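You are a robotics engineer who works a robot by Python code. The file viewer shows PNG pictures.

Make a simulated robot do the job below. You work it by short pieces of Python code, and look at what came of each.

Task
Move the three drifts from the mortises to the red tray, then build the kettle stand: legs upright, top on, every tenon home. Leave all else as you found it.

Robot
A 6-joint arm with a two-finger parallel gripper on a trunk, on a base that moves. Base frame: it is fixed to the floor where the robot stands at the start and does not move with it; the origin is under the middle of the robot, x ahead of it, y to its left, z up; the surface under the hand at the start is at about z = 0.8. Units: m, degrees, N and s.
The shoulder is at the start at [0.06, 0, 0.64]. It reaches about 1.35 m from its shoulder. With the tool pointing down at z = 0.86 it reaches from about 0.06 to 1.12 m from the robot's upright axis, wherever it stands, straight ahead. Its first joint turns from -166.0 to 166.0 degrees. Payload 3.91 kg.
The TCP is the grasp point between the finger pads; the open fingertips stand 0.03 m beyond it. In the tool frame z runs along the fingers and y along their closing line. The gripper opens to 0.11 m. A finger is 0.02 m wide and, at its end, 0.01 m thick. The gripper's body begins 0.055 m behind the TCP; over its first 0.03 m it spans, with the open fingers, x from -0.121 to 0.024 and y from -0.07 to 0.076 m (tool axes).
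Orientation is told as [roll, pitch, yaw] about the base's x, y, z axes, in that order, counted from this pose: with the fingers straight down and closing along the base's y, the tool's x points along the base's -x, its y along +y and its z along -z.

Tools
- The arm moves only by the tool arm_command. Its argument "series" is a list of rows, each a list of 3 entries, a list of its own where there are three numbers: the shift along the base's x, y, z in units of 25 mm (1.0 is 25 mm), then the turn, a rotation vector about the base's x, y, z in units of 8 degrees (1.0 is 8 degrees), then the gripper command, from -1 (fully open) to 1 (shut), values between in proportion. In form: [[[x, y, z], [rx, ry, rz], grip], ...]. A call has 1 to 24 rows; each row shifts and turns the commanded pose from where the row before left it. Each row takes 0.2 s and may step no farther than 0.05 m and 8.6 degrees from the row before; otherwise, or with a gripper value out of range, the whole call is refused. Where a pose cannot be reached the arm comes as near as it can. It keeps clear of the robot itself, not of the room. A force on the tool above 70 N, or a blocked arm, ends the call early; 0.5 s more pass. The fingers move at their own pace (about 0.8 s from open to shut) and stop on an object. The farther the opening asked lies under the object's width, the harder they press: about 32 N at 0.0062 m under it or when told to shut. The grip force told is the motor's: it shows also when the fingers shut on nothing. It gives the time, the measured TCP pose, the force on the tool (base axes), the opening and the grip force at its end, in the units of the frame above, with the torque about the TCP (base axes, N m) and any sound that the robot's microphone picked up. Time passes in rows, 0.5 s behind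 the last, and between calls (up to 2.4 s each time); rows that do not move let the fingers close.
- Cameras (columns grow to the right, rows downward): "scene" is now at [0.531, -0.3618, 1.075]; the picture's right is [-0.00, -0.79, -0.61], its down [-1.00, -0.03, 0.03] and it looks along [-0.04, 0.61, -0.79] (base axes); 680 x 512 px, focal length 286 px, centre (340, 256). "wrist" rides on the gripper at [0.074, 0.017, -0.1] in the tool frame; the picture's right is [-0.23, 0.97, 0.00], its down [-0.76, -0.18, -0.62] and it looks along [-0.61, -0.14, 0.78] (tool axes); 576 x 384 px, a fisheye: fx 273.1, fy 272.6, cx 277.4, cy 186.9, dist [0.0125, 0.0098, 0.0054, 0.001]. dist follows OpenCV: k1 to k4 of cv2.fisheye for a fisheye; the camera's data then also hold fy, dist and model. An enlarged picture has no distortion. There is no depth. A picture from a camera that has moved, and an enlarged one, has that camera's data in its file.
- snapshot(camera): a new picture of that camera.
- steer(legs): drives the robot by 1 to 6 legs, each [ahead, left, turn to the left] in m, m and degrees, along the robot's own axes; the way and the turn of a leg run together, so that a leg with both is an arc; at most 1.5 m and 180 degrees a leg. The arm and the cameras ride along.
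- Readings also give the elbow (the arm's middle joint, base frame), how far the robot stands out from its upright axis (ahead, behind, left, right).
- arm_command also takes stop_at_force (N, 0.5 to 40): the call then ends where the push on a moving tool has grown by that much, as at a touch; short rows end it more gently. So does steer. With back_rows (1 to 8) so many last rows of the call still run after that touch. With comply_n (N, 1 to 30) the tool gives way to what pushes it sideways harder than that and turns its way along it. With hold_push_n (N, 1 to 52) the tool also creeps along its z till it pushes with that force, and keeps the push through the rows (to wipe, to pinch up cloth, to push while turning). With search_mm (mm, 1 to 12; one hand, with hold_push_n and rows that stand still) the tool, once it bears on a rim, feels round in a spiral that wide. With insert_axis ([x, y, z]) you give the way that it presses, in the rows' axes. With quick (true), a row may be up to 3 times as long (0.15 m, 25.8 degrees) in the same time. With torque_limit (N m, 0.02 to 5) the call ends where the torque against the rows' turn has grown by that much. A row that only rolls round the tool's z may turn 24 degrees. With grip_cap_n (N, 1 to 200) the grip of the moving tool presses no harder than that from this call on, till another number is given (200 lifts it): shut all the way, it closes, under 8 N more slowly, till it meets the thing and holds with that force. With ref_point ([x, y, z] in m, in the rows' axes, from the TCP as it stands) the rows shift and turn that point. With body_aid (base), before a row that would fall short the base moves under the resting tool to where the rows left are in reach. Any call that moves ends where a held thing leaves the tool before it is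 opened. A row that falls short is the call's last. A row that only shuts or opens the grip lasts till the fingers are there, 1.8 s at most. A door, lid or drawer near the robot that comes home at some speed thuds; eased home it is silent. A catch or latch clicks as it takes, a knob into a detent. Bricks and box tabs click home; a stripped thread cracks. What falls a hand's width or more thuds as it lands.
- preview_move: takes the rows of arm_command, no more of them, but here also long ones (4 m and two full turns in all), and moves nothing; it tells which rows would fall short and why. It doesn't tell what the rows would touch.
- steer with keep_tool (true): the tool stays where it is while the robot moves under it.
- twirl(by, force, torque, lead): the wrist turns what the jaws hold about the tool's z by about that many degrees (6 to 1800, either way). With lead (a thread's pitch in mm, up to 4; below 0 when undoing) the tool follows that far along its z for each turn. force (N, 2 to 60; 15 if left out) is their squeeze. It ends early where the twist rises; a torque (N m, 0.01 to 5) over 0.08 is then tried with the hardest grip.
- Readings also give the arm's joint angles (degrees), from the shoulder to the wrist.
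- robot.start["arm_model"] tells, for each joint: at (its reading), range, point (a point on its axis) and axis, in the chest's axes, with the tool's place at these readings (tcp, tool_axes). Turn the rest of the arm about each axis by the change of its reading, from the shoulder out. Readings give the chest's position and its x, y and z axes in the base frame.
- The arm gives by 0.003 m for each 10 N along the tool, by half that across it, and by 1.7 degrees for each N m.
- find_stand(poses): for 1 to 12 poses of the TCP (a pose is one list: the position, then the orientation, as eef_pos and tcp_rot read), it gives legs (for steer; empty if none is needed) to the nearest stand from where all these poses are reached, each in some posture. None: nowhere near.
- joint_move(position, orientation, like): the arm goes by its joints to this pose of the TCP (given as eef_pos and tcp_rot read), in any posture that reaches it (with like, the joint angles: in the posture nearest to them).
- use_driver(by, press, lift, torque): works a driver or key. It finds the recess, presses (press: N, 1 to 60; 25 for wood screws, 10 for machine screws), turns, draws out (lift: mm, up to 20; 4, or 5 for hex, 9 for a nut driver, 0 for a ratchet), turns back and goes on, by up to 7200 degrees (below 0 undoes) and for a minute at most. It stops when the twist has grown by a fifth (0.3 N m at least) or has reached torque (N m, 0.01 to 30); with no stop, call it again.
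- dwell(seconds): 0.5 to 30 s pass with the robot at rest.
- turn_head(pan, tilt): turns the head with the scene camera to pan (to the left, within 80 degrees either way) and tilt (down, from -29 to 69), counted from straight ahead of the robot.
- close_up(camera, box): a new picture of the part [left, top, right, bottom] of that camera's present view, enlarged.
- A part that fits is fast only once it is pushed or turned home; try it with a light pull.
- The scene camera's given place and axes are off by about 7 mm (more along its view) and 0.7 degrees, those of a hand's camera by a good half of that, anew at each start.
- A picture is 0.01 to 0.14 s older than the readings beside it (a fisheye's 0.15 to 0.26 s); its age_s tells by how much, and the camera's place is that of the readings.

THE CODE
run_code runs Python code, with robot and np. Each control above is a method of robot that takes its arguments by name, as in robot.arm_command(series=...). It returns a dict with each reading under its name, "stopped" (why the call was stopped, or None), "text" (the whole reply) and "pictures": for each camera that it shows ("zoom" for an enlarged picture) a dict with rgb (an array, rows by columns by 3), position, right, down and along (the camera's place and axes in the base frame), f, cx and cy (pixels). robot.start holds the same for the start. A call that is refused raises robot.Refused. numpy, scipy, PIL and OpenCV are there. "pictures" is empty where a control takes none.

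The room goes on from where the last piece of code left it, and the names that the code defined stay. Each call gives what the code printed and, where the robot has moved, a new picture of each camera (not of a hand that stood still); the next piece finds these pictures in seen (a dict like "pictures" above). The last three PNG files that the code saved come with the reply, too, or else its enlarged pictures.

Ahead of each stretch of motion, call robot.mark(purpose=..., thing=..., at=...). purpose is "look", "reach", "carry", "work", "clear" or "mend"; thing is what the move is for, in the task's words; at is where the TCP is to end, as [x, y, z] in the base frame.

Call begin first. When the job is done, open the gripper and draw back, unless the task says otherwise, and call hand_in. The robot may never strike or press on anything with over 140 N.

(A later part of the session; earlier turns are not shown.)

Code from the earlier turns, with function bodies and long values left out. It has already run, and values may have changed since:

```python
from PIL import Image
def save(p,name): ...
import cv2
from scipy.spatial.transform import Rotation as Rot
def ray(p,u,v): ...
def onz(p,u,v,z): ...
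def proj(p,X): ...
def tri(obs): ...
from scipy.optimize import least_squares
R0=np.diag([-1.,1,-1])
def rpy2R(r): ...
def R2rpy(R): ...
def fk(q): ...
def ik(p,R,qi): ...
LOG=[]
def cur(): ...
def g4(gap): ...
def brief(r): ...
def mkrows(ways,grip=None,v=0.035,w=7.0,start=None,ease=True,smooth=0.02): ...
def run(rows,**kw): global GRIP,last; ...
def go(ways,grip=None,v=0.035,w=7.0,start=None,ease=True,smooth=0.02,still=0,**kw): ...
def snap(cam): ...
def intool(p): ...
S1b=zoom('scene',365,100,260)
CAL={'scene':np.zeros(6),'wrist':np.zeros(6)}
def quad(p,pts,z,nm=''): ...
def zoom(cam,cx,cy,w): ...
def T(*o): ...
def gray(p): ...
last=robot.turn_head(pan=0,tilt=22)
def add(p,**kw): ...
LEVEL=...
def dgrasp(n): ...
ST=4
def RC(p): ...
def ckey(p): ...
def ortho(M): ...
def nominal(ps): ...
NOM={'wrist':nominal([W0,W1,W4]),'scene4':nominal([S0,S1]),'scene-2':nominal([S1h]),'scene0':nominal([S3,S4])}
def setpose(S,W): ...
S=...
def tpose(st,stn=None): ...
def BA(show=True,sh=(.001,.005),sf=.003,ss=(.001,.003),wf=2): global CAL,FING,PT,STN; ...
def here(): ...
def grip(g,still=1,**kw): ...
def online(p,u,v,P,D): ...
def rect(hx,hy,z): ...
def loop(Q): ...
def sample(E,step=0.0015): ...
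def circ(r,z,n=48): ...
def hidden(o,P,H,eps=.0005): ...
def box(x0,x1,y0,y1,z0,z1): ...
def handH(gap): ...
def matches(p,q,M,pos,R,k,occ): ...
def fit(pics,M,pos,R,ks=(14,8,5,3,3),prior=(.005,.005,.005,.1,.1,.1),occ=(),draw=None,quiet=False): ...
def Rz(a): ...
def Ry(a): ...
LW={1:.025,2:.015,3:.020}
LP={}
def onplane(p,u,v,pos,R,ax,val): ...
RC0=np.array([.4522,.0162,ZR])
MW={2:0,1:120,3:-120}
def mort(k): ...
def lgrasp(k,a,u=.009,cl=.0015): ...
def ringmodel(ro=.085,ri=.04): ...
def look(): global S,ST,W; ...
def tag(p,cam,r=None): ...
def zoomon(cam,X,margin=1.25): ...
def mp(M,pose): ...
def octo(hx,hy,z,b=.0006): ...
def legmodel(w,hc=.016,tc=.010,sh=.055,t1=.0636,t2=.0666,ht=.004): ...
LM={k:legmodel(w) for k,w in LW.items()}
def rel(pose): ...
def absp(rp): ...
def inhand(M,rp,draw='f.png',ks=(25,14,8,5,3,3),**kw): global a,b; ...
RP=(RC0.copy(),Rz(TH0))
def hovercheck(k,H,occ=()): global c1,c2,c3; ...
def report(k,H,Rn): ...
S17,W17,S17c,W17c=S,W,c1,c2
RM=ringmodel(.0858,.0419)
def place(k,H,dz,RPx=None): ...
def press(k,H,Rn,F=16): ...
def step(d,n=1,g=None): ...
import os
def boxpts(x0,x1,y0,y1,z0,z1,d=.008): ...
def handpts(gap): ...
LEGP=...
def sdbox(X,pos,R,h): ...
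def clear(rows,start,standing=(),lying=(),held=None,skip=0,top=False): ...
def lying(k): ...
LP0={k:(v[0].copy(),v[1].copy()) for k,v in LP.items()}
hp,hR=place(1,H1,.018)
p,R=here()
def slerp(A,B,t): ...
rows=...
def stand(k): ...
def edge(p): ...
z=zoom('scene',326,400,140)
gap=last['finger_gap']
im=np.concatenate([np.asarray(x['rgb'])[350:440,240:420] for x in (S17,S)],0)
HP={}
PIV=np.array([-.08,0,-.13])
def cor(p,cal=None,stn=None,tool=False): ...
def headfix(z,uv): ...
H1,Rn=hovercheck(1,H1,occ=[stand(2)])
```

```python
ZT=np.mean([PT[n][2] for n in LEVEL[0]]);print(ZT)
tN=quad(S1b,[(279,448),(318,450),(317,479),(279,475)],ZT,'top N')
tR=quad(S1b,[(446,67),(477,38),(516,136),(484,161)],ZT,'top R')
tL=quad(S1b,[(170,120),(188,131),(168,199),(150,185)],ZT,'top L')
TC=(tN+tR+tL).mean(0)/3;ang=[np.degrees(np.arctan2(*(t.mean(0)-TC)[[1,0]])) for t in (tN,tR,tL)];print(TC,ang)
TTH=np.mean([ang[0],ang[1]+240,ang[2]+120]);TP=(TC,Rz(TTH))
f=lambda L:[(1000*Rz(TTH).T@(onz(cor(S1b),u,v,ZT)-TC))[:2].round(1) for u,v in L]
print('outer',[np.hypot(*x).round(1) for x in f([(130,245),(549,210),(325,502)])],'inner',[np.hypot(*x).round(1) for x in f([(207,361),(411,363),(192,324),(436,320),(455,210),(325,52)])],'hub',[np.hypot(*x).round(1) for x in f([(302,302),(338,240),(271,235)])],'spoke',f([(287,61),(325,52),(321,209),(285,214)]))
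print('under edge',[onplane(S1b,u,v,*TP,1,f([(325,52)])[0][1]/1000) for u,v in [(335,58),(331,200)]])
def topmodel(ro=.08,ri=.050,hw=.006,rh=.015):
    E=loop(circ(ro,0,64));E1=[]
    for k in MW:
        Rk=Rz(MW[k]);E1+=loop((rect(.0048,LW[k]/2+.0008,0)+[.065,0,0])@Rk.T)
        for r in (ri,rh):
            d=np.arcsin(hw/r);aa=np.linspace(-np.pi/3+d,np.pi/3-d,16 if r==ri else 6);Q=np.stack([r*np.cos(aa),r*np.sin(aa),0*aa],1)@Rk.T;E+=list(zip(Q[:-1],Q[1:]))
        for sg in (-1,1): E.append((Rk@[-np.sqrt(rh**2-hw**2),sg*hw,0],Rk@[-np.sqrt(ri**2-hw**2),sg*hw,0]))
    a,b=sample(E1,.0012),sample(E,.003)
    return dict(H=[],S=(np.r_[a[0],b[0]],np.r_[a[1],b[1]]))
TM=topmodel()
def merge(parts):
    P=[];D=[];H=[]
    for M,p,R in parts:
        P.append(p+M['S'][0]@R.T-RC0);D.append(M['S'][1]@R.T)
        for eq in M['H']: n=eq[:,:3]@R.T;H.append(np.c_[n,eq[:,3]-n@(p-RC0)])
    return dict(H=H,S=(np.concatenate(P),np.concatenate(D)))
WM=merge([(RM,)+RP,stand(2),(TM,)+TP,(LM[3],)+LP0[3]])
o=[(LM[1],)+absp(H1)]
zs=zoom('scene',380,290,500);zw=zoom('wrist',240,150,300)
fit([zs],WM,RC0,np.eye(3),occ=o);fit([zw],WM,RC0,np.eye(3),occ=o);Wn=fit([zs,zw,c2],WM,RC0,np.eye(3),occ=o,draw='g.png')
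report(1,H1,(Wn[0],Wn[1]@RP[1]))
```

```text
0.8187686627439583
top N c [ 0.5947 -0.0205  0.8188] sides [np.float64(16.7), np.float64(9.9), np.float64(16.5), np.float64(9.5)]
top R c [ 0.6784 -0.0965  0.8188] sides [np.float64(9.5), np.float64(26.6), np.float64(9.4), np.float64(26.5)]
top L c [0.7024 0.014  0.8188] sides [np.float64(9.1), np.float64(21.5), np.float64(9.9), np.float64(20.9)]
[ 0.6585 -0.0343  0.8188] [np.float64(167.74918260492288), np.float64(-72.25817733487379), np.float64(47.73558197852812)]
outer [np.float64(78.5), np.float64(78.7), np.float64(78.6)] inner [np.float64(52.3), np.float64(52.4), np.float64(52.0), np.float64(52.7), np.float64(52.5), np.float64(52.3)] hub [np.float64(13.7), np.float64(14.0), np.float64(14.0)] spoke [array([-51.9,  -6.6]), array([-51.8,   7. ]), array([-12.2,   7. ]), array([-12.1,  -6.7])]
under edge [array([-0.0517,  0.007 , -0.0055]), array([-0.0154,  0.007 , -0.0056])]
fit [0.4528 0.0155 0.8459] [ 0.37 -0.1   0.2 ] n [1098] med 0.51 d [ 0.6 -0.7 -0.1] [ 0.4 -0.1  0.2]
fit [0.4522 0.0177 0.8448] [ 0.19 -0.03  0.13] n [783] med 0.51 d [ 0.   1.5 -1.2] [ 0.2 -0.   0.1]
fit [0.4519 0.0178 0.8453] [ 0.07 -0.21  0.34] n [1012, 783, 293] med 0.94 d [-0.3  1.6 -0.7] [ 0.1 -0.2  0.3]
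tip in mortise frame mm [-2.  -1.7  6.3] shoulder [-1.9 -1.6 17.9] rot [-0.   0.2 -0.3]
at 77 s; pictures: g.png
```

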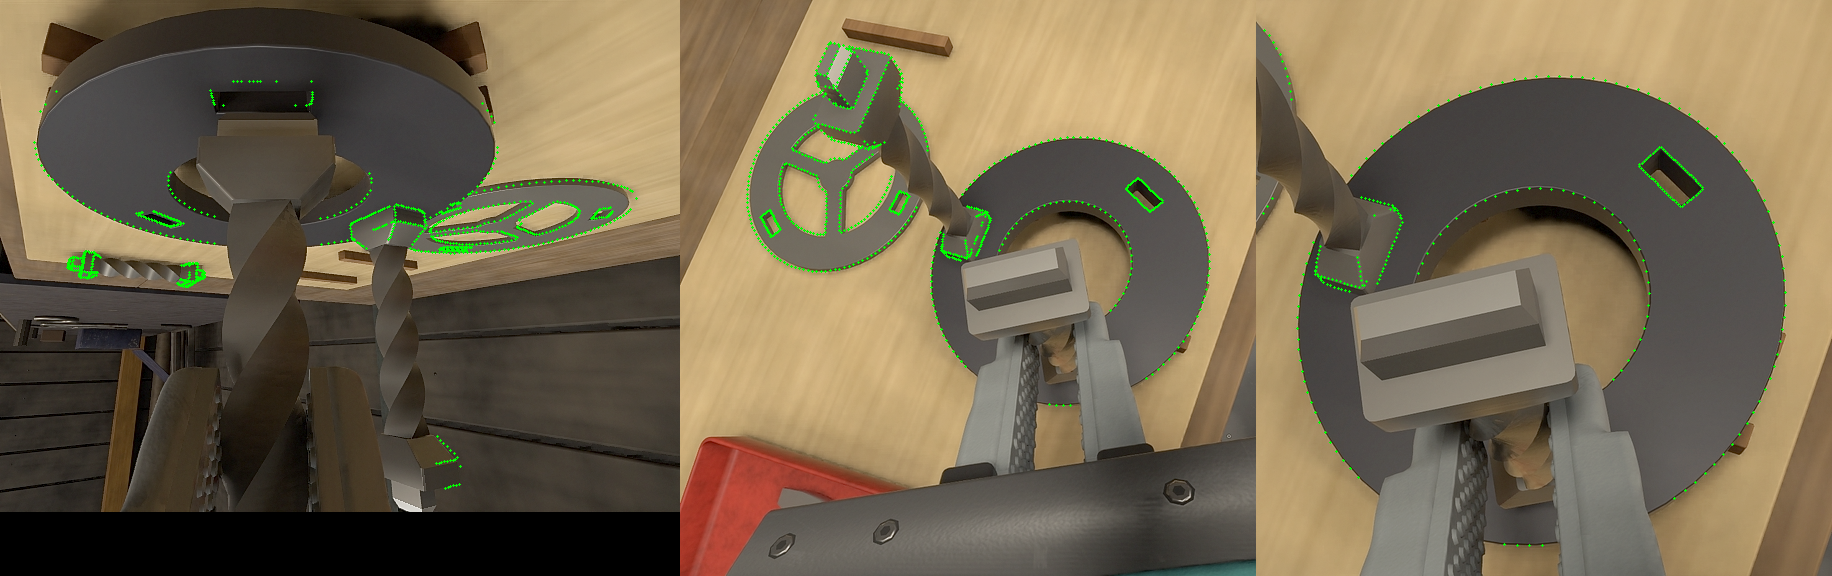

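```python
TM=topmodel(.0787,.0523,.007,.014)
Rn=fit([c1,S],RM,*RP,occ=o+[stand(2)],ks=(14,8,5,3,3),prior=(.005,.005,.005,.0003,.0003,.0003));report(1,H1,Rn)
p,R=here();lp,lR=absp(H1);Rm=Rz(mort(1)[1]);tip=lp+lR@[0,0,-.0666]
e=Rn[0]+Rn[1]@Rz(MW[1])@[.0654,0,0]-tip;print(e)
robot.mark(purpose='carry',thing='leg with the wide tenons',at=place(1,H1,0)[0].tolist())
r=run(step([e[0],e[1],-.003])+step([0,0,-.021],7),stop_at_force=14);look()
def scenecheck(k,H,occ=()):
    global c1
    H=inhand(LM[k],H,draw=None);m,_=mort(k)
    c1=zoomon('scene',m+np.r_[rect(.02,.02,0),rect(.02,.02,.02)],1.1);c2=zoomon('wrist',mp(RM,RP),1.05)
    o=[(LM[k],)+absp(H)]+list(occ);pr=(.005,.005,.005,.0003,.0003,.0003)
    Rw=fit([c2],RM,*RP,occ=o,prior=pr,quiet=True);report(k,H,Rw)
    Rn=fit([S],RM,*RP,occ=o,ks=(8,5,3),quiet=True,prior=pr)
    Rn=fit([c1,S],RM,*Rn,occ=o,ks=(8,5,3,3),draw='g.png',prior=pr);report(k,H,Rn)
    return H,Rn
H1,Rn=scenecheck(1,H1,[stand(2)])
```

```text
fit [0.4525 0.0158 0.846 ] [ 0.64  0.07 -6.2 ] n [75, 248] med 0.5 d [ 0.3 -0.4  0. ] [ 0.6 -0.  -0. ]
tip in mortise frame mm [ 0.2 -1.5  4.8] shoulder [ 0.4 -1.5 16.4] rot [0.  0.8 0.1]
[-0.0014 -0.0004 -0.0048]
t 79.2 pos [0.4184, 0.0937, 0.9245] rot [-0.1, 47.0, 114.0] F [-0.1, 0.5, 0.2] T [0.06, 0.0, 0.03] gap 0.0162 gf 31.7 q [-38.0, -19.5, 0.0, 130.1, -45.4, 85.6, -65.6] stop stopped in row 8: the force on the tool changed by as much as was asked; the commanded pose now lies on the row's line, as far along as the tool got
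  | joints allow a turn about the tool's z of: [230.0, -100.0]
  | stopped in row 8: the force on the tool changed by as much as was asked; the commanded pose now lies on the row's line, as far along as the tool got
st 26 pose [0.4177 0.0936 0.9241] [ -0.1222  46.9342 113.9309]
fit [0.4253 0.0754 0.902 ] [  0.32   0.23 113.73] n [83, 259] med 0.51 d [-0.1  0.5  0.3] [ 0.3 -0.3  0.2]
in hand [-0.0027  0.0005  0.0295] change mm [0.4 0.4 0.1] deg [ 0.5 -0.2 -0.1]
tip in mortise frame mm [  0.3   1.1 -10.4] shoulder [0.3 1.  1.2] rot [ 0.3  0.2 -0.1]
fit [0.4515 0.0142 0.8462] [ 0.34  0.05 -6.2 ] n [81, 200] med 0.51 d [-0.2  0.1  0.2] [ 0.2  0.  -0. ]
tip in mortise frame mm [  1.2  -0.4 -11.2] shoulder [ 1.3 -0.5  0.4] rot [ 0.5  0.6 -0.1]
at 79 s; pictures: scene, wrist, g.png
```

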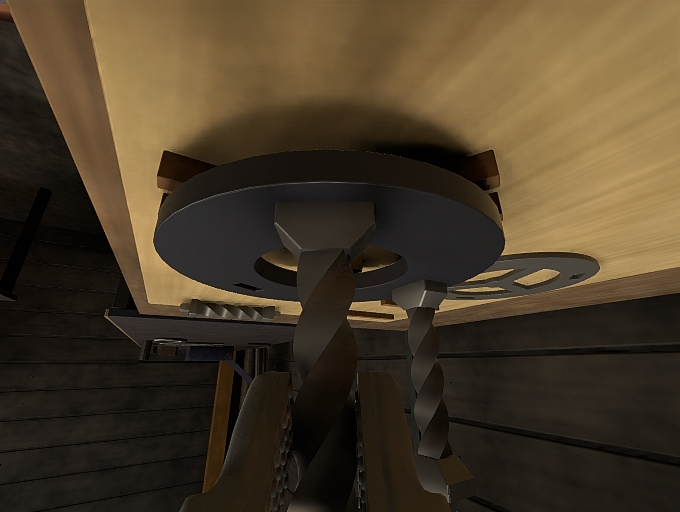

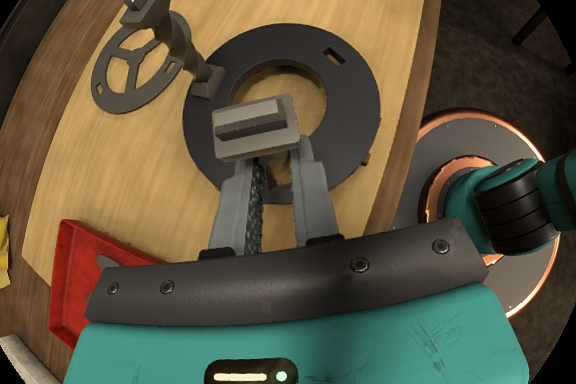

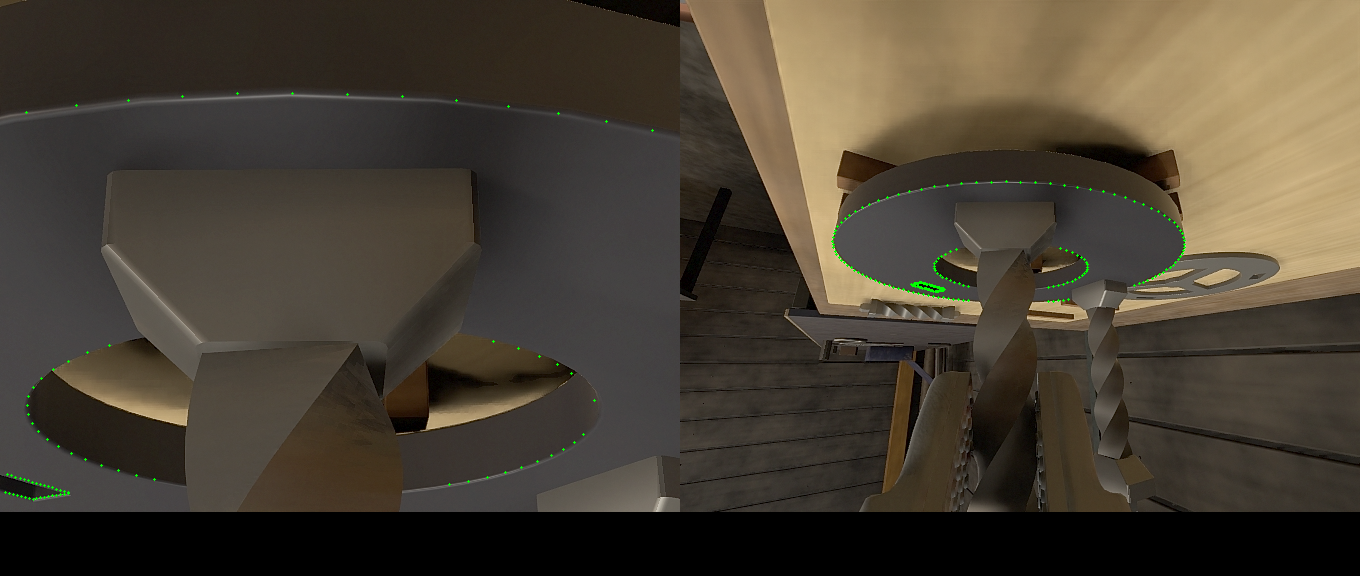

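```python
HP[26]=HP[25]
H1,Rn=scenecheck(1,H1,[stand(2)]);L1s=absp(H1)
robot.mark(purpose='clear',thing='leg with the wide tenons',at=[0.39,0.15,0.96])
grip(g4(.046),still=1);look();HP[ST]=HP[25]
H1s,Rn=scenecheck(1,rel(L1s),[stand(2)]);L1s=absp(H1s)
gp,gR=lgrasp(3,43,cl=.002);p,R=here();out=Rz(mort(1)[1])[:,0]
rows=mkrows([(p+out*.055+[0,0,.035],R),([.365,.13,1.015],slerp(R,gR,.1)),([.36,-.03,1.015],slerp(R,gR,.45)),([.395,-.25,.92],slerp(R,gR,.95)),(gp+[0,0,.027],gR)],start=here(),smooth=.02,v=.035,w=8.1)
clear(rows,here(),[1,2],[3],skip=2)
print(robot.preview_move(series=rows[:24])['text'])
```

```text
fit [0.4258 0.0753 0.9018] [ -0.05   0.35 113.84] n [95, 255] med 0.53 d [-0.3  0.4  0.3] [ 0.2 -0.1  0.1]
in hand [-0.0026  0.      0.0298] change mm [-0.2 -0.4 -0.2] deg [-0.4  0.1  0.1]
tip in mortise frame mm [ -0.1   0.3 -10.6] shoulder [-0.   0.3  1. ] rot [-0.   0.4  0. ]
fit [0.4528 0.0151 0.8463] [ 0.51  0.04 -6.2 ] n [91, 204] med 0.51 d [-0.2  0.2  0.3] [ 0.2 -0.  -0. ]
tip in mortise frame mm [  0.5   0.4 -11.6] shoulder [ 0.7  0.3 -0. ] rot [0.2 0.8 0. ]
t 80.0 pos [0.4184, 0.0934, 0.9246] rot [0.0, 47.0, 114.0] F [0.2, 0.2, 0.3] T [0.01, 0.01, -0.04] gap 0.0456 gf 0.1 q [-37.9, -19.5, 0.0, 130.1, -45.4, 85.6, -65.6] stop None
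  | mean force: [0.17, 0.27, -0.18]
  | joints allow a turn about the tool's z of: [230.0, -100.0]
st 27 pose [0.4177 0.0933 0.9241] [ -0.05    46.9271 113.9529]
fit [0.4258 0.0753 0.9018] [ -0.04   0.16 113.76] n [77, 311] med 0.49 d [-0.2  0.1  0.1] [-0.1 -0.1  0.2]
in hand [-0.0029 -0.0001  0.0297] change mm [ 0. -0. -0.] deg [ 0.  -0.2 -0.1]
tip in mortise frame mm [  0.2   0.3 -11.1] shoulder [0.2 0.3 0.5] rot [-0.   0.2 -0. ]
fit [0.4528 0.0151 0.8462] [ 0.48  0.04 -6.2 ] n [90, 206] med 0.51 d [-0.2  0.2  0.3] [ 0.1 -0.  -0. ]
tip in mortise frame mm [  0.8   0.3 -11.6] shoulder [0.9 0.3 0. ] rot [ 0.2  0.6 -0. ]
22 rows; near: {('fing', 'S1'): (0.022, 2), ('fing', 'L3'): (0.011, 21), ('fing', 'board'): (0.029, 21)} ik err 0.0 qmin [-46. -37. 122. -45.  43. -74.] qmax [ 52. -19. 138.  46.  97. -46.] max dq [8. 2. 2. 8. 5. 4.]
every row is in reach
at 80 s; pictures: scene, wrist, g.png
```

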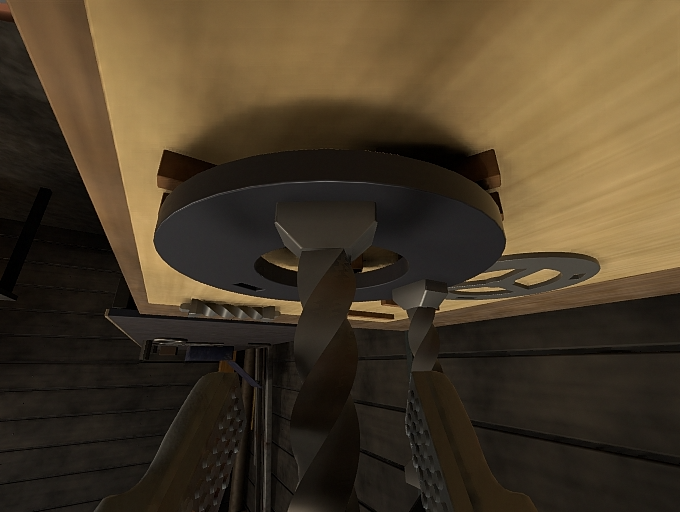

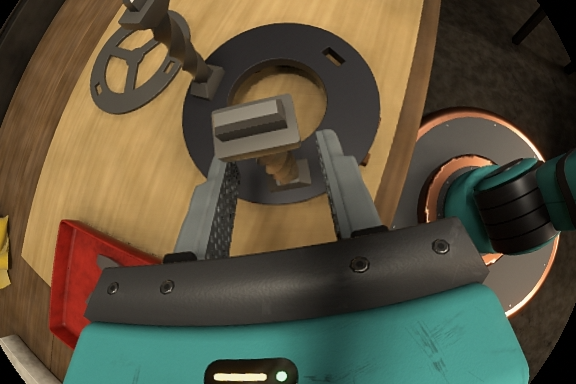

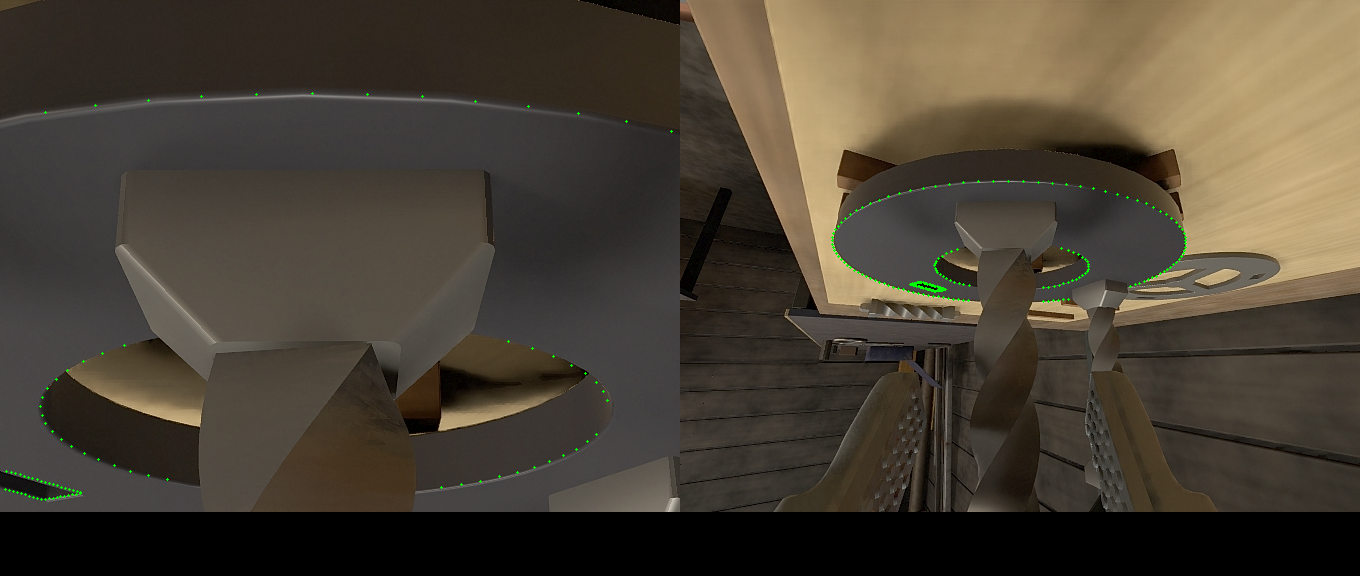

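```python
robot.mark(purpose='reach',thing='leg with the middle tenons',at=gp.tolist())
r=run(rows+step([0,0,0],2));look()
L3=lying(3)
z=zoom('scene',328,400,240);gap=last['finger_gap']
print(proj(cor(z,tool=True),[[-FING[0],gap/2+.0009,FING[2]],[-FING[0],-gap/2-.0009,FING[2]]]));save(z,'z.png')
```

```text
t 84.9 pos [0.3974, -0.2707, 0.8725] rot [-0.1, -43.0, -6.2] F [-0.1, 0.3, 0.4] T [0.01, -0.04, 0.0] gap 0.0456 gf 0.0 q [52.2, -23.7, 0.0, 137.5, 45.6, 43.2, -73.8] stop None
  | mean force: [0.32, -0.3, -0.44]
  | joints allow a turn about the tool's z of: [240.0, -90.0]
st 28 pose [ 0.3973 -0.2706  0.8726] [ -0.0294 -42.9787  -6.2882]
fit [ 0.4213 -0.2724  0.8234] [-150.99  -89.72  144.53] n [120, 270] med 0.52 d [-0.4 -0.   0.4] [-0.   0.  -0.3]
corner in leg frame [ 0.0205 -0.0009  0.0109]
[[ 89.2021 176.6445]
 [590.6546 173.8537]]
at 85 s; pictures: scene, wrist, f.png, z.png
```

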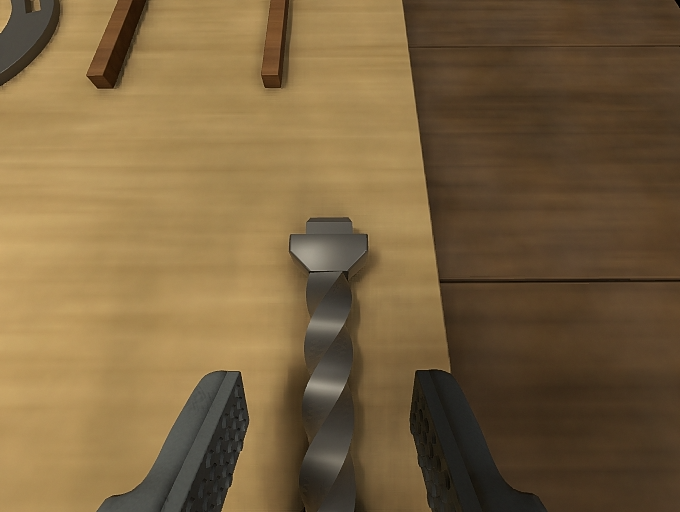

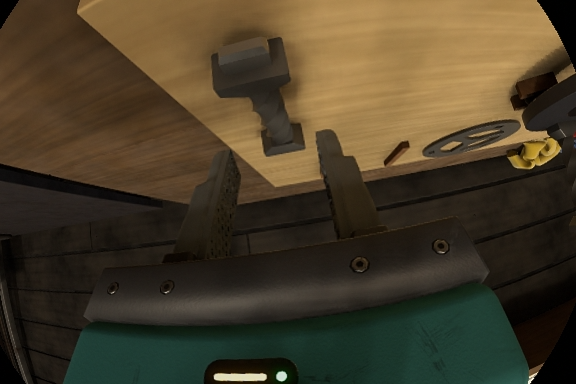

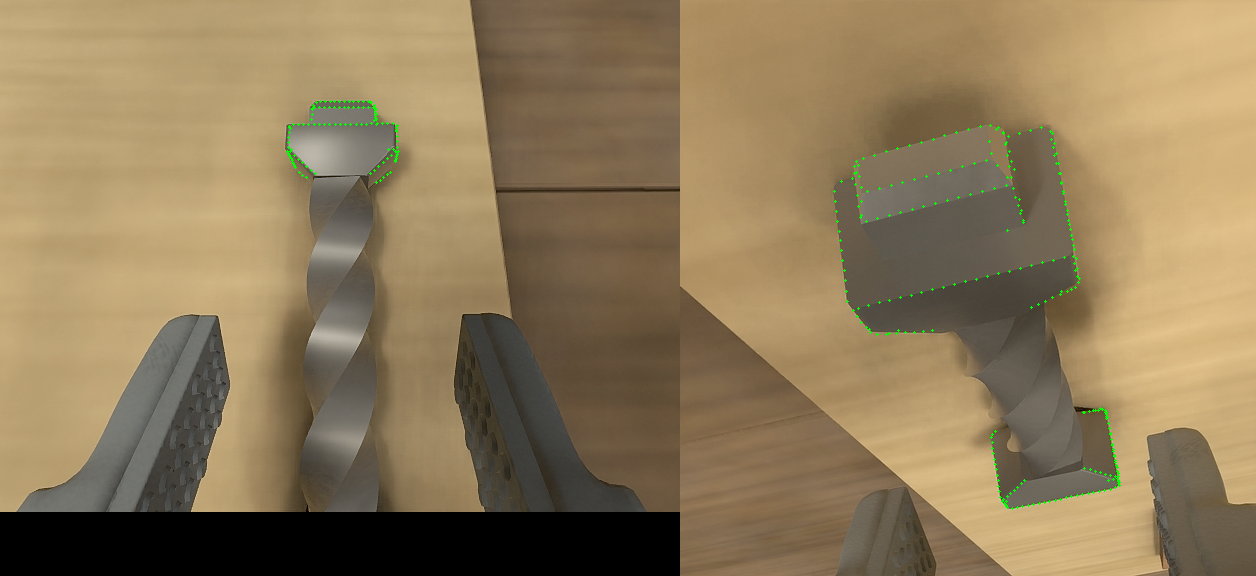

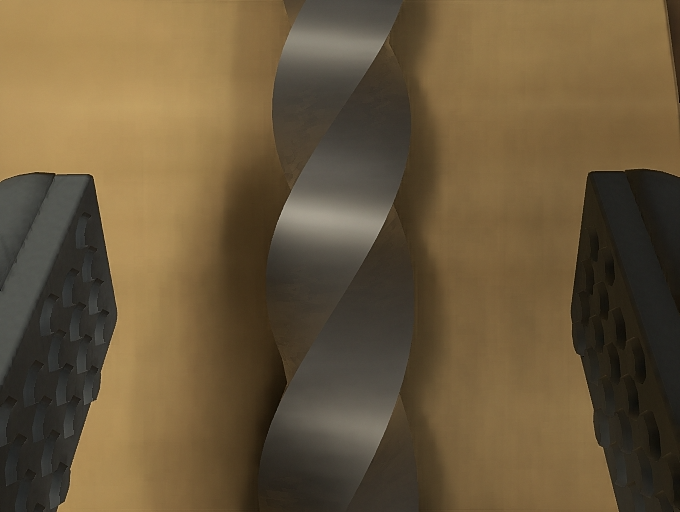

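```python
LP[3]=(L3[0],LP[3][1]);gp,gR=lgrasp(3,43,cl=.002)
robot.mark(purpose='reach',thing='leg with the middle tenons',at=gp.tolist())
r=go([(gp,gR)],v=0.012,start=here(),stop_at_force=6)
grip(1,still=0);look()
H3=inhand(LM[3],rel(L3))
hp,hR=place(3,H3,.018);print(hp,R2rpy(hR))
p,R=here()
rows=mkrows([(p+[0,0,.04],R),([.39,-.22,.945],slerp(R,hR,.3)),([.39,-.09,.962],slerp(R,hR,.88)),(hp+[0,0,.015],hR),(hp,hR)],start=here(),v=.034,w=8.1,smooth=.015)
clear(rows,here(),[1,2],[],held=H3[0]+LEGP@H3[1].T,skip=2)
print(robot.preview_move(series=rows[:24])['text'])
```

```text
t 86.6 pos [0.4, -0.2714, 0.8442] rot [-0.2, -42.9, -6.1] F [0.3, 0.2, -0.3] T [0.02, 0.01, 0.01] gap 0.0456 gf 0.0 q [51.9, -22.5, 0.0, 139.8, 48.5, 40.5, -77.5] stop None
  | joints allow a turn about the tool's z of: [250.0, -90.0]
t 87.4 pos [0.3999, -0.2713, 0.8441] rot [-0.2, -42.9, -6.0] F [1.2, 0.2, 0.1] T [-0.05, -0.1, 0.07] gap 0.0163 gf 31.8 q [51.9, -22.5, 0.0, 139.8, 48.4, 40.5, -77.4] stop None
  | mean force: [0.3, -0.19, -0.11]
  | joints allow a turn about the tool's z of: [250.0, -90.0]
st 29 pose [ 0.3992 -0.2701  0.8438] [ -0.1521 -42.9015  -6.0862]
fit [ 0.4211 -0.2724  0.8246] [ 53.33 -89.92 -59.53] n [111, 211] med 0.5 d [-0.5  0.2  0.5] [-0.  -0.1 -0.1]
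in hand [-0.003   0.0001  0.0291] change mm [ 1.1 -0.   0.2] deg [ 0.3  0.3 -0.2]
[ 0.4024 -0.0517  0.941 ] [   0.013    47.0494 -126.0133]
21 rows; near: {('held', 'ring'): (0.006, 20)} ik err 0.0 qmin [ 34. -27. 127.  25.  41. -76.] qmax [ 52. -23. 139.  48.  81.  80.] max dq [ 2.  1.  2.  5.  4. 13.]
every row is in reach
at 87 s; pictures: scene, wrist, f.png
```

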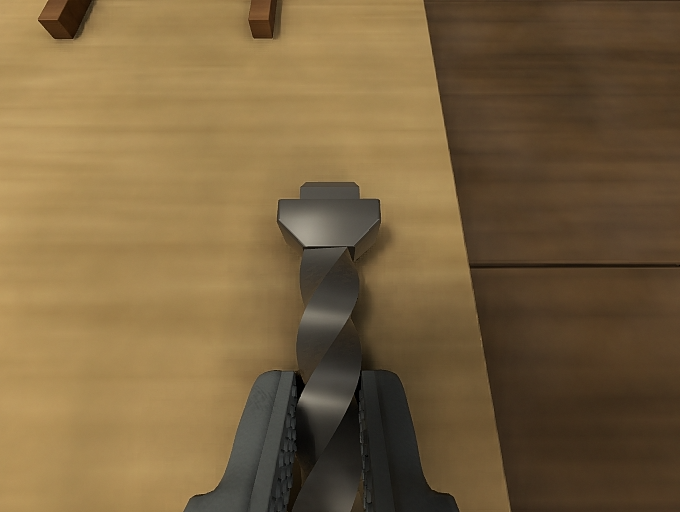

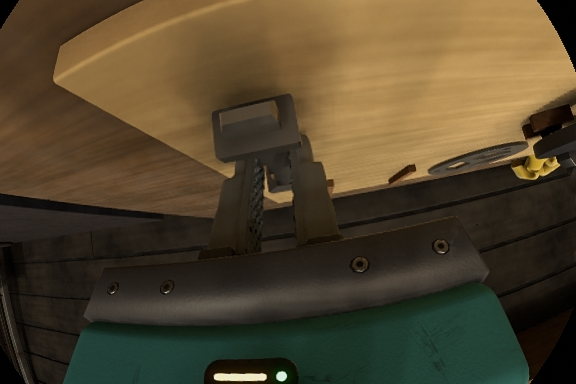

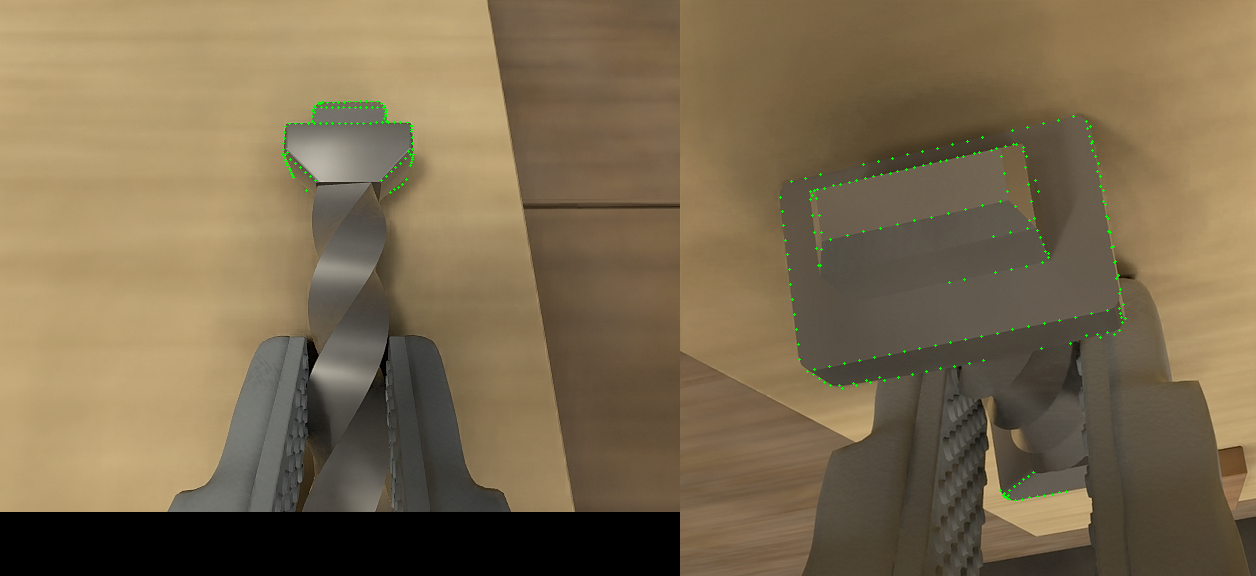

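```python
robot.mark(purpose='carry',thing='leg with the middle tenons',at=place(3,H3,0)[0].tolist())
r=run(rows+step([0,0,0],3));look()
H3,Rn=scenecheck(3,H3,[stand(2),stand(1)])
z=zoom('scene',326,400,140);gap=last['finger_gap']
print(proj(cor(z,tool=True),[[-FING[0],gap/2+.0009,FING[2]],[-FING[0],-gap/2-.0009,FING[2]]]));Image.fromarray((255*(np.asarray(z['rgb'])/255.)**.6).astype(np.uint8)).save('z.png')
```

```text
t 92.3 pos [0.4033, -0.0516, 0.9427] rot [0.0, 46.8, -126.2] F [0.1, 0.2, -4.0] T [-0.02, 0.06, 0.01] gap 0.0163 gf 32.2 q [34.1, -27.4, 0.0, 133.2, 48.3, 77.7, 79.6] stop None
  | mean force: [-0.07, 0.13, -2.98]
  | joints allow a turn about the tool's z of: [90.0, -250.0]
st 30 pose [ 0.4035 -0.0514  0.9418] [  -0.0553   46.8231 -126.2176]
fit [ 0.4155 -0.0365  0.9195] [   0.88   -0.28 -126.61] n [125, 231] med 0.55 d [-0.  -0.1  0.2] [0.2 0.  0.4]
in hand [-0.0032  0.0009  0.0292] change mm [ 0.   0.8 -0.2] deg [ 0.9 -0.1 -0.3]
tip in mortise frame mm [-0.2  2.3  6.7] shoulder [-0.3  2.2 18.3] rot [ 0.9 -0.3 -0.4]
fit [0.4535 0.0144 0.8468] [-0.31 -0.03 -5.71] n [99, 190] med 0.52 d [-0.2 -0.2  0.5] [-0.   0.   0.5]
tip in mortise frame mm [-1.1 -0.1  5.9] shoulder [-1.1 -0.2 17.5] rot [ 0.7 -0.  -0.9]
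[[185.2869 118.4758]
 [513.7224 116.6479]]
at 92 s; pictures: scene, wrist, g.png, z.png
```

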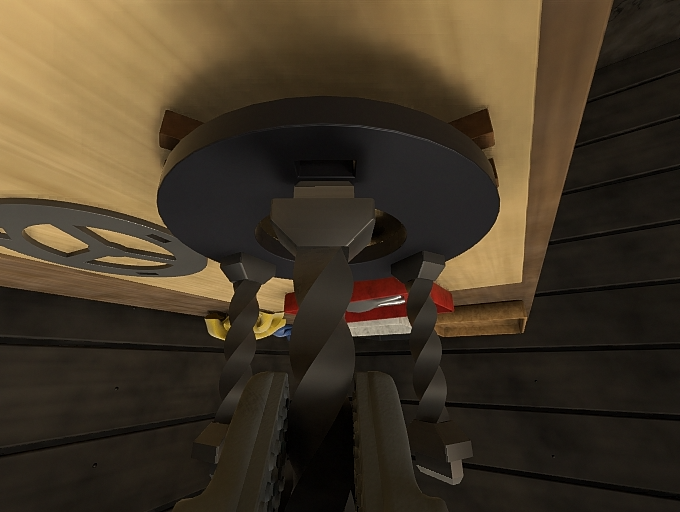

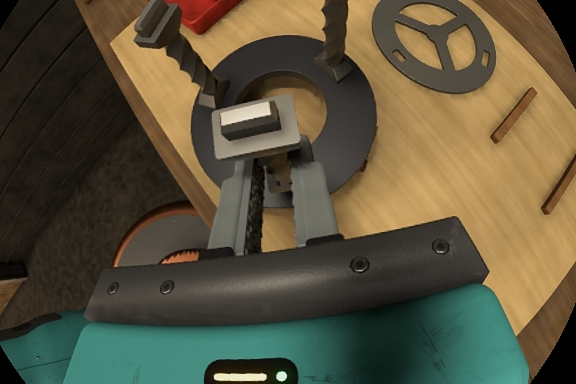

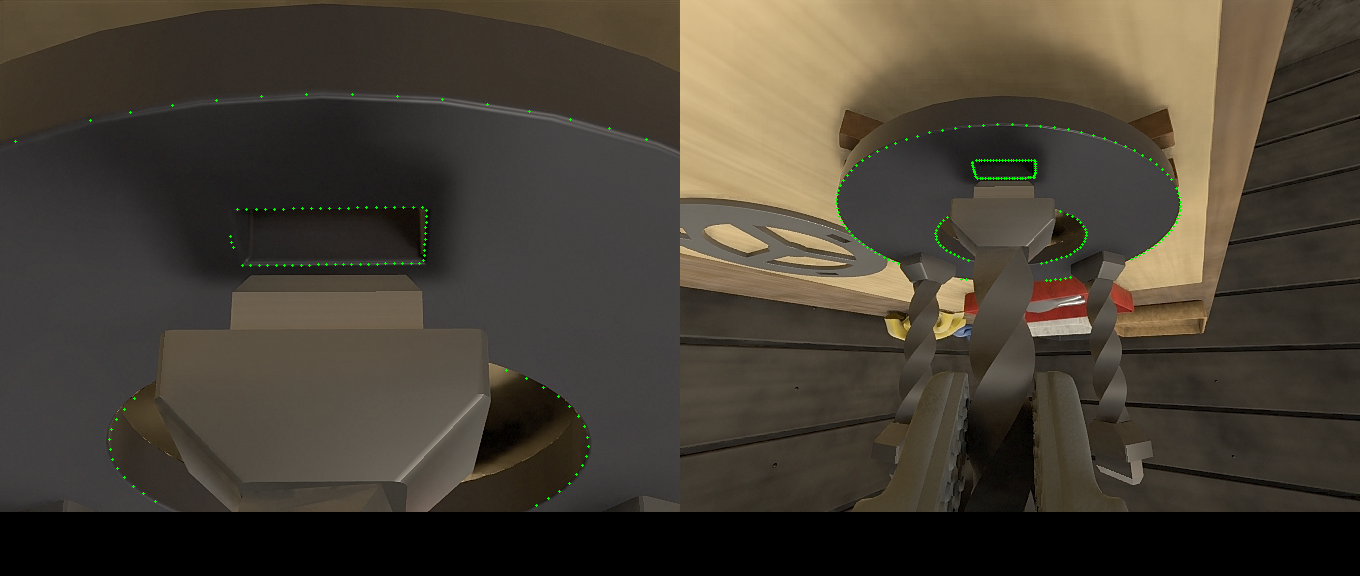

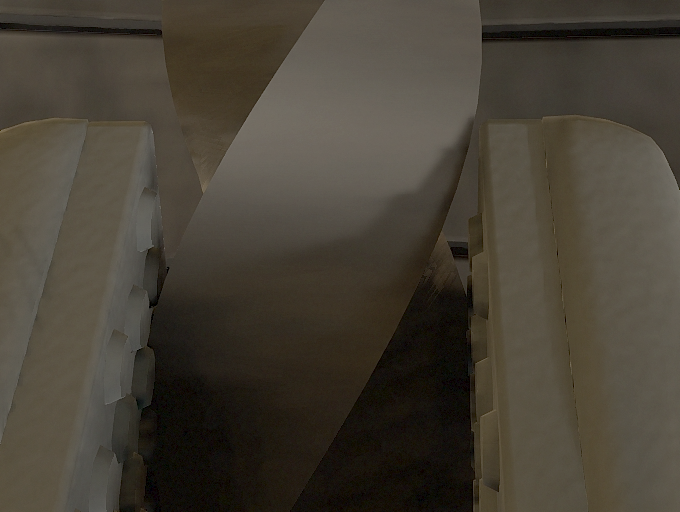

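```python
headfix(z,[[152,122],[479,121]])
H3,Rn=scenecheck(3,H3,[stand(2),stand(1)])
p,R=here();lp,lR=absp(H3);tip=lp+lR@[0,0,-.0666]
e=Rn[0]+Rn[1]@Rz(MW[3])@[.0652,0,0]-tip;e2=mort(3)[0]-tip;print(e,e2);e=.6*e+.4*e2
assert np.hypot(*e[:2])<.003
robot.mark(purpose='carry',thing='leg with the middle tenons',at=place(3,H3,0)[0].tolist())
r=run(step([e[0],e[1],-.003])+step([0,0,-.024],8),stop_at_force=14);look();HP[ST]=HP[30]
H3,Rn=scenecheck(3,H3,[stand(2),stand(1)])
```

```text
head pan offset [0.6676]
fit [ 0.4146 -0.0358  0.9195] [  -0.27   -0.24 -126.3 ] n [126, 235] med 0.52 d [-0.1 -0.2  0.2] [0.2 0.  0.3]
in hand [-0.0032 -0.0002  0.0292] change mm [-0.1 -1.2  0. ] deg [-1.2  0.   0.3]
tip in mortise frame mm [-0.4 -0.2  6.7] shoulder [-0.4 -0.1 18.3] rot [-0.3 -0.2 -0.1]
fit [0.4511 0.0161 0.8468] [-0.06  0.52 -5.62] n [95, 191] med 0.51 d [-0.4 -0.   0.5] [-0.   0.   0.6]
tip in mortise frame mm [-1.3  0.2  5.8] shoulder [-1.3  0.2 17.4] rot [ 0.1  0.1 -0.7]
[-0.0011 -0.0011 -0.0058] [-0.0004 -0.0004 -0.0069]
t 94.7 pos [0.4019, -0.0536, 0.9243] rot [-0.2, 47.3, -126.3] F [0.5, -0.3, 0.2] T [-0.07, -0.1, -0.02] gap 0.0163 gf 32.2 q [34.6, -27.0, 0.0, 135.0, 49.0, 76.7, 77.5] stop stopped in row 9: the force on the tool changed by as much as was asked; the commanded pose now lies on the row's line, as far along as the tool got
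  | joints allow a turn about the tool's z of: [90.0, -250.0]
  | stopped in row 9: the force on the tool changed by as much as was asked; the commanded pose now lies on the row's line, as far along as the tool got
st 31 pose [ 0.4021 -0.0527  0.9239] [  -0.1269   47.238  -126.2765]
fit [ 0.413  -0.0373  0.9019] [  -0.45   -0.08 -126.19] n [94, 237] med 0.63 d [-0.4 -0.5  0.5] [-0.   0.3  0.4]
in hand [-0.0033 -0.0002  0.0287] change mm [ 0.5 -0.   0.2] deg [-0.1 -0.3  0.1]
tip in mortise frame mm [  1.3  -0.9 -10.6] shoulder [ 1.3 -0.8  1. ] rot [-0.4 -0.1  0. ]
fit [0.4512 0.0156 0.8464] [-0.05  0.46 -6.2 ] n [51, 130] med 0.51 d [-0.1 -0.1  0.3] [-0.  0.  0.]
tip in mortise frame mm [  0.4  -0.1 -11.4] shoulder [ 0.4 -0.   0.2] rot [-0.1  0.2  0. ]
at 95 s; pictures: scene, wrist, g.png
```

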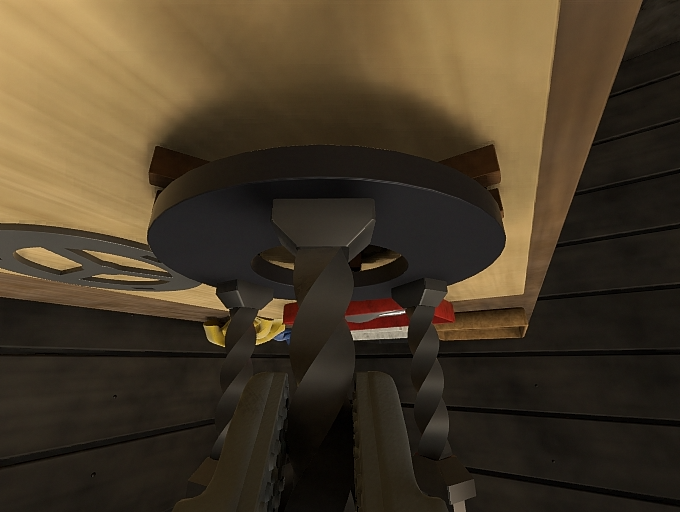

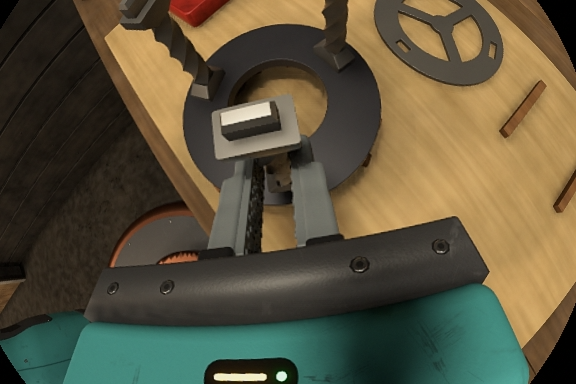

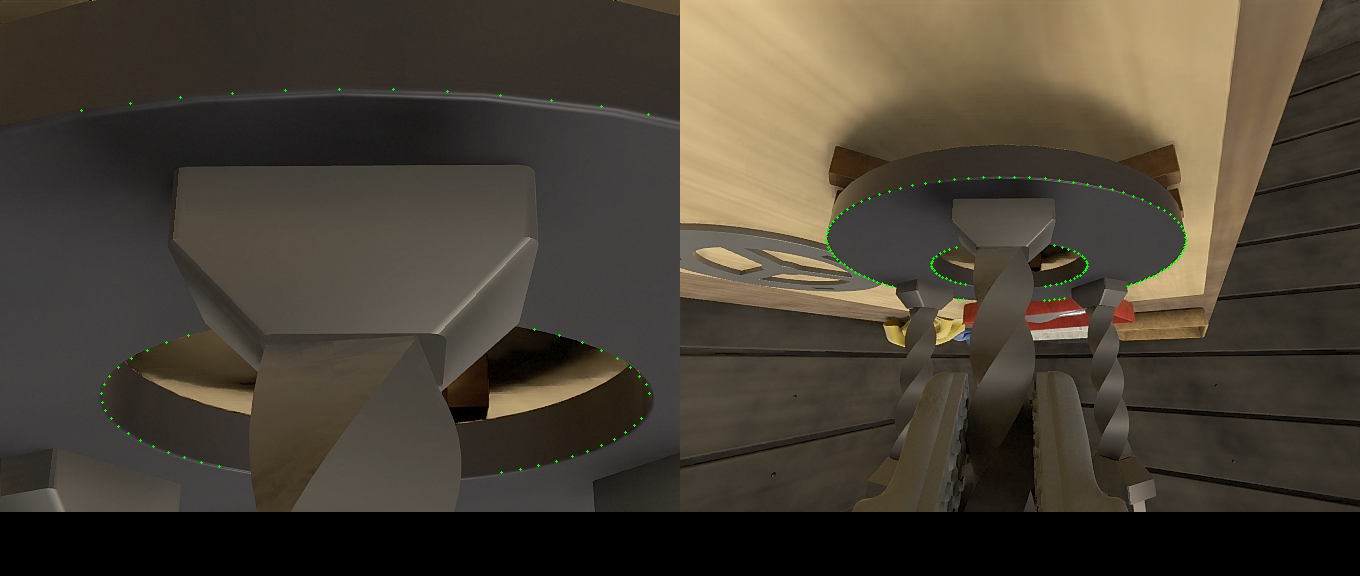

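```python
L3s=absp(H3)
robot.mark(purpose='clear',thing='leg with the middle tenons',at=[0.37,-0.10,0.955])
grip(g4(.046),still=1);look();HP[ST]=HP[30]
H3s,Rn=scenecheck(3,rel(L3s),[stand(2),stand(1)]);L3s=absp(H3s);os.rename('g.png','leg3.png')
def tgrasp(TPx,depth=.0048):
    th=np.degrees(np.arctan2(TPx[1][1,0],TPx[1][0,0]))+60
    return TPx[0]+Rz(th)[:,0]*.0248+[0,0,.03-depth],Rz(th)@R0
gp,gR=tgrasp(TP);print(gp,R2rpy(gR));p,R=here();out=Rz(mort(3)[1])[:,0]
rows=mkrows([(p+out*.06+[0,0,.025],R),([.43,-.15,.95],slerp(R,gR,.3)),([.58,-.11,.92],slerp(R,gR,.85)),(gp+[0,0,.045],gR),(gp+[0,0,.025],gR)],start=here(),smooth=.025,v=.033,w=8)
for q in rows[5:]: q[2]=g4(.026)
clear(rows,here(),[1,2,3],[],skip=2)
print(robot.preview_move(series=rows[:24])['text'])
```

```text
t 95.4 pos [0.4022, -0.0532, 0.9235] rot [0.1, 47.2, -126.2] F [-0.4, 0.8, -0.4] T [-0.01, 0.03, 0.0] gap 0.0454 gf 0.1 q [34.5, -27.1, 0.0, 135.0, 48.8, 76.7, 77.6] stop None
  | mean force: [0.3, 0.03, -0.14]
  | joints allow a turn about the tool's z of: [90.0, -250.0]
st 32 pose [ 0.4017 -0.0524  0.9235] [   0.0195   47.1151 -126.1921]
fit [ 0.4138 -0.0366  0.9011] [  -0.11    0.13 -126.31] n [90, 309] med 0.93 d [-0.  -0.3  0.3] [ 0.1 -0.1  0.1]
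in hand [-0.0028  0.0004  0.0298] change mm [-1.1  0.2 -0.8] deg [ 0.3  0.2 -0.1]
tip in mortise frame mm [  0.4  -0.5 -11.6] shoulder [ 0.4 -0.5  0. ] rot [-0.1  0.1 -0.1]
fit [0.4515 0.0157 0.8461] [-0.03  0.41 -6.2 ] n [52, 132] med 0.51 d [-0.2 -0.1  0.3] [ 0.  0. -0.]
tip in mortise frame mm [ -0.8   0.3 -11.8] shoulder [-0.7  0.3 -0.2] rot [ 0.2  0.4 -0.1]
[ 0.6418 -0.0527  0.844 ] [   0.        0.     -132.2578]
15 rows; near: {('fing', 'S3'): (0.023, 2), ('fing', 'board'): (0.025, 14)} ik err 0.0 qmin [  5. -27. 110.   0.  68.  73.] qmax [ 44.   1. 135.  49.  85. 127.] max dq [6. 3. 3. 6. 4. 7.]
every row is in reach
at 95 s; pictures: scene, wrist, leg3.png
```

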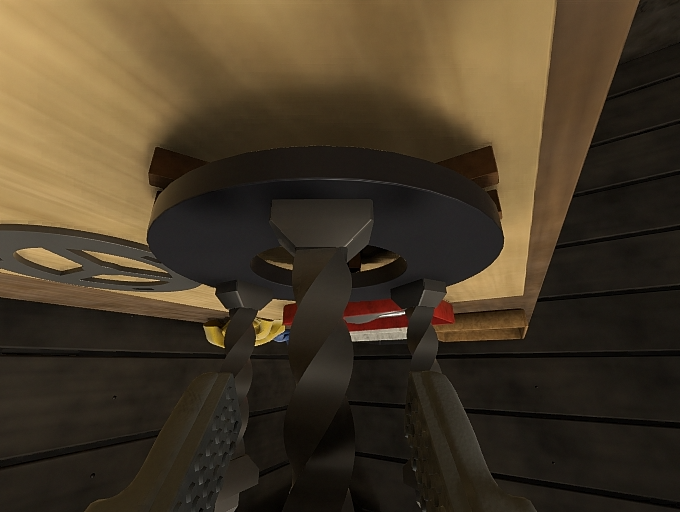

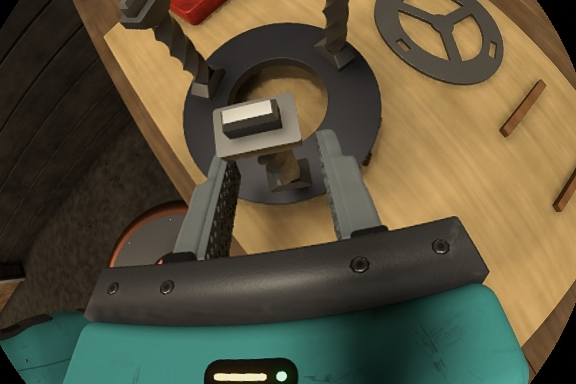

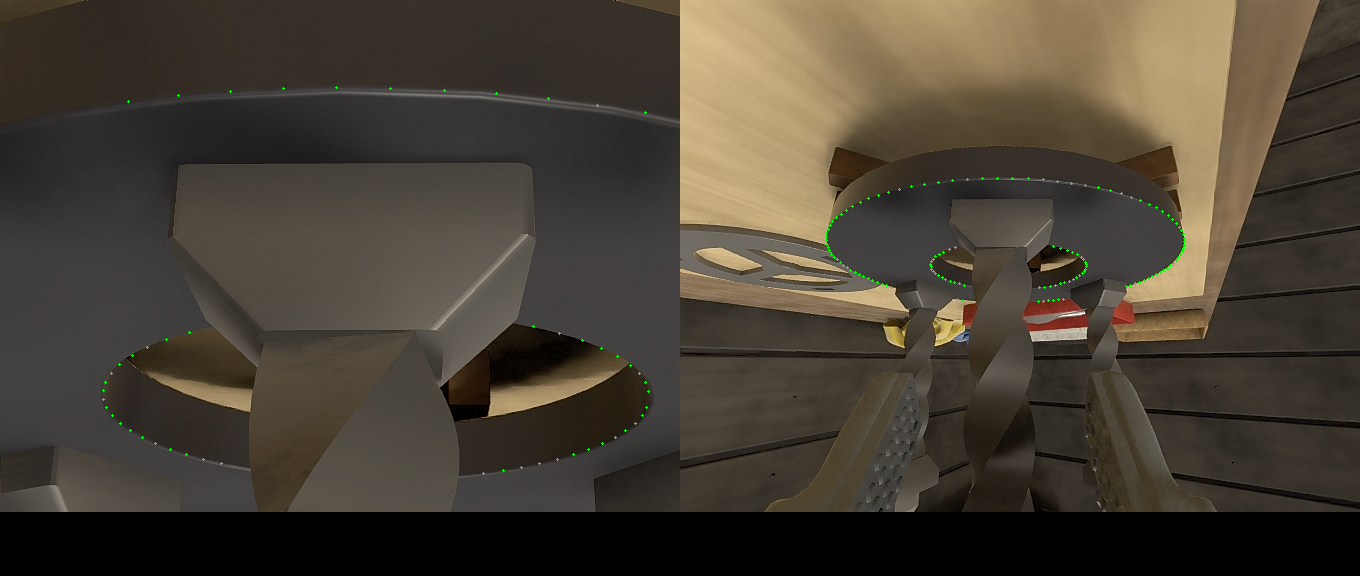

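```python
robot.mark(purpose='reach',thing='top of the kettle stand',at=gp.tolist())
r=run(rows+step([0,0,0],3));look()
def fingz():
    global z
    z=zoom('scene',326,400,160);gap=last['finger_gap']
    print(proj(cor(z,tool=True),[[-FING[0],gap/2+.0009,FING[2]],[-FING[0],-gap/2-.0009,FING[2]]]));Image.fromarray((255*(np.asarray(z['rgb'])/255.)**.6).astype(np.uint8)).save('z.png')
b=zoomon('wrist',mp(TM,TP),1.05)
Tw=fit([b],TM,*TP,draw='f.png');Ts=fit([S],TM,*TP,draw='g.png');fingz()
```

```text
t 99.3 pos [0.6413, -0.0543, 0.8693] rot [-0.1, -0.4, -132.1] F [-1.5, -0.8, -0.7] T [0.0, 0.02, -0.02] gap 0.0454 gf 0.1 q [5.3, 0.9, 0.0, 110.4, -0.3, 68.9, 126.8] stop None
  | mean force: [0.16, -0.32, -0.13]
  | joints allow a turn about the tool's z of: [40.0, -300.0]
st 33 pose [ 0.6414 -0.0548  0.8693] [  -0.0821   -0.4077 -132.0381]
fit [ 0.6579 -0.0351  0.819 ] [ -0.39   0.12 167.54] n [353] med 0.48 d [-0.6 -0.8  0.3] [ 0.4 -0.2 -0.2]
fit [ 0.6591 -0.0368  0.8189] [  0.41  -0.21 167.72] n [334] med 0.49 d [ 0.6 -2.5  0.1] [-0.4  0.3 -0. ]
[[-26.3559 136.942 ]
 [723.0809 132.771 ]]
at 99 s; pictures: scene, wrist, f.png, g.png, z.png
```

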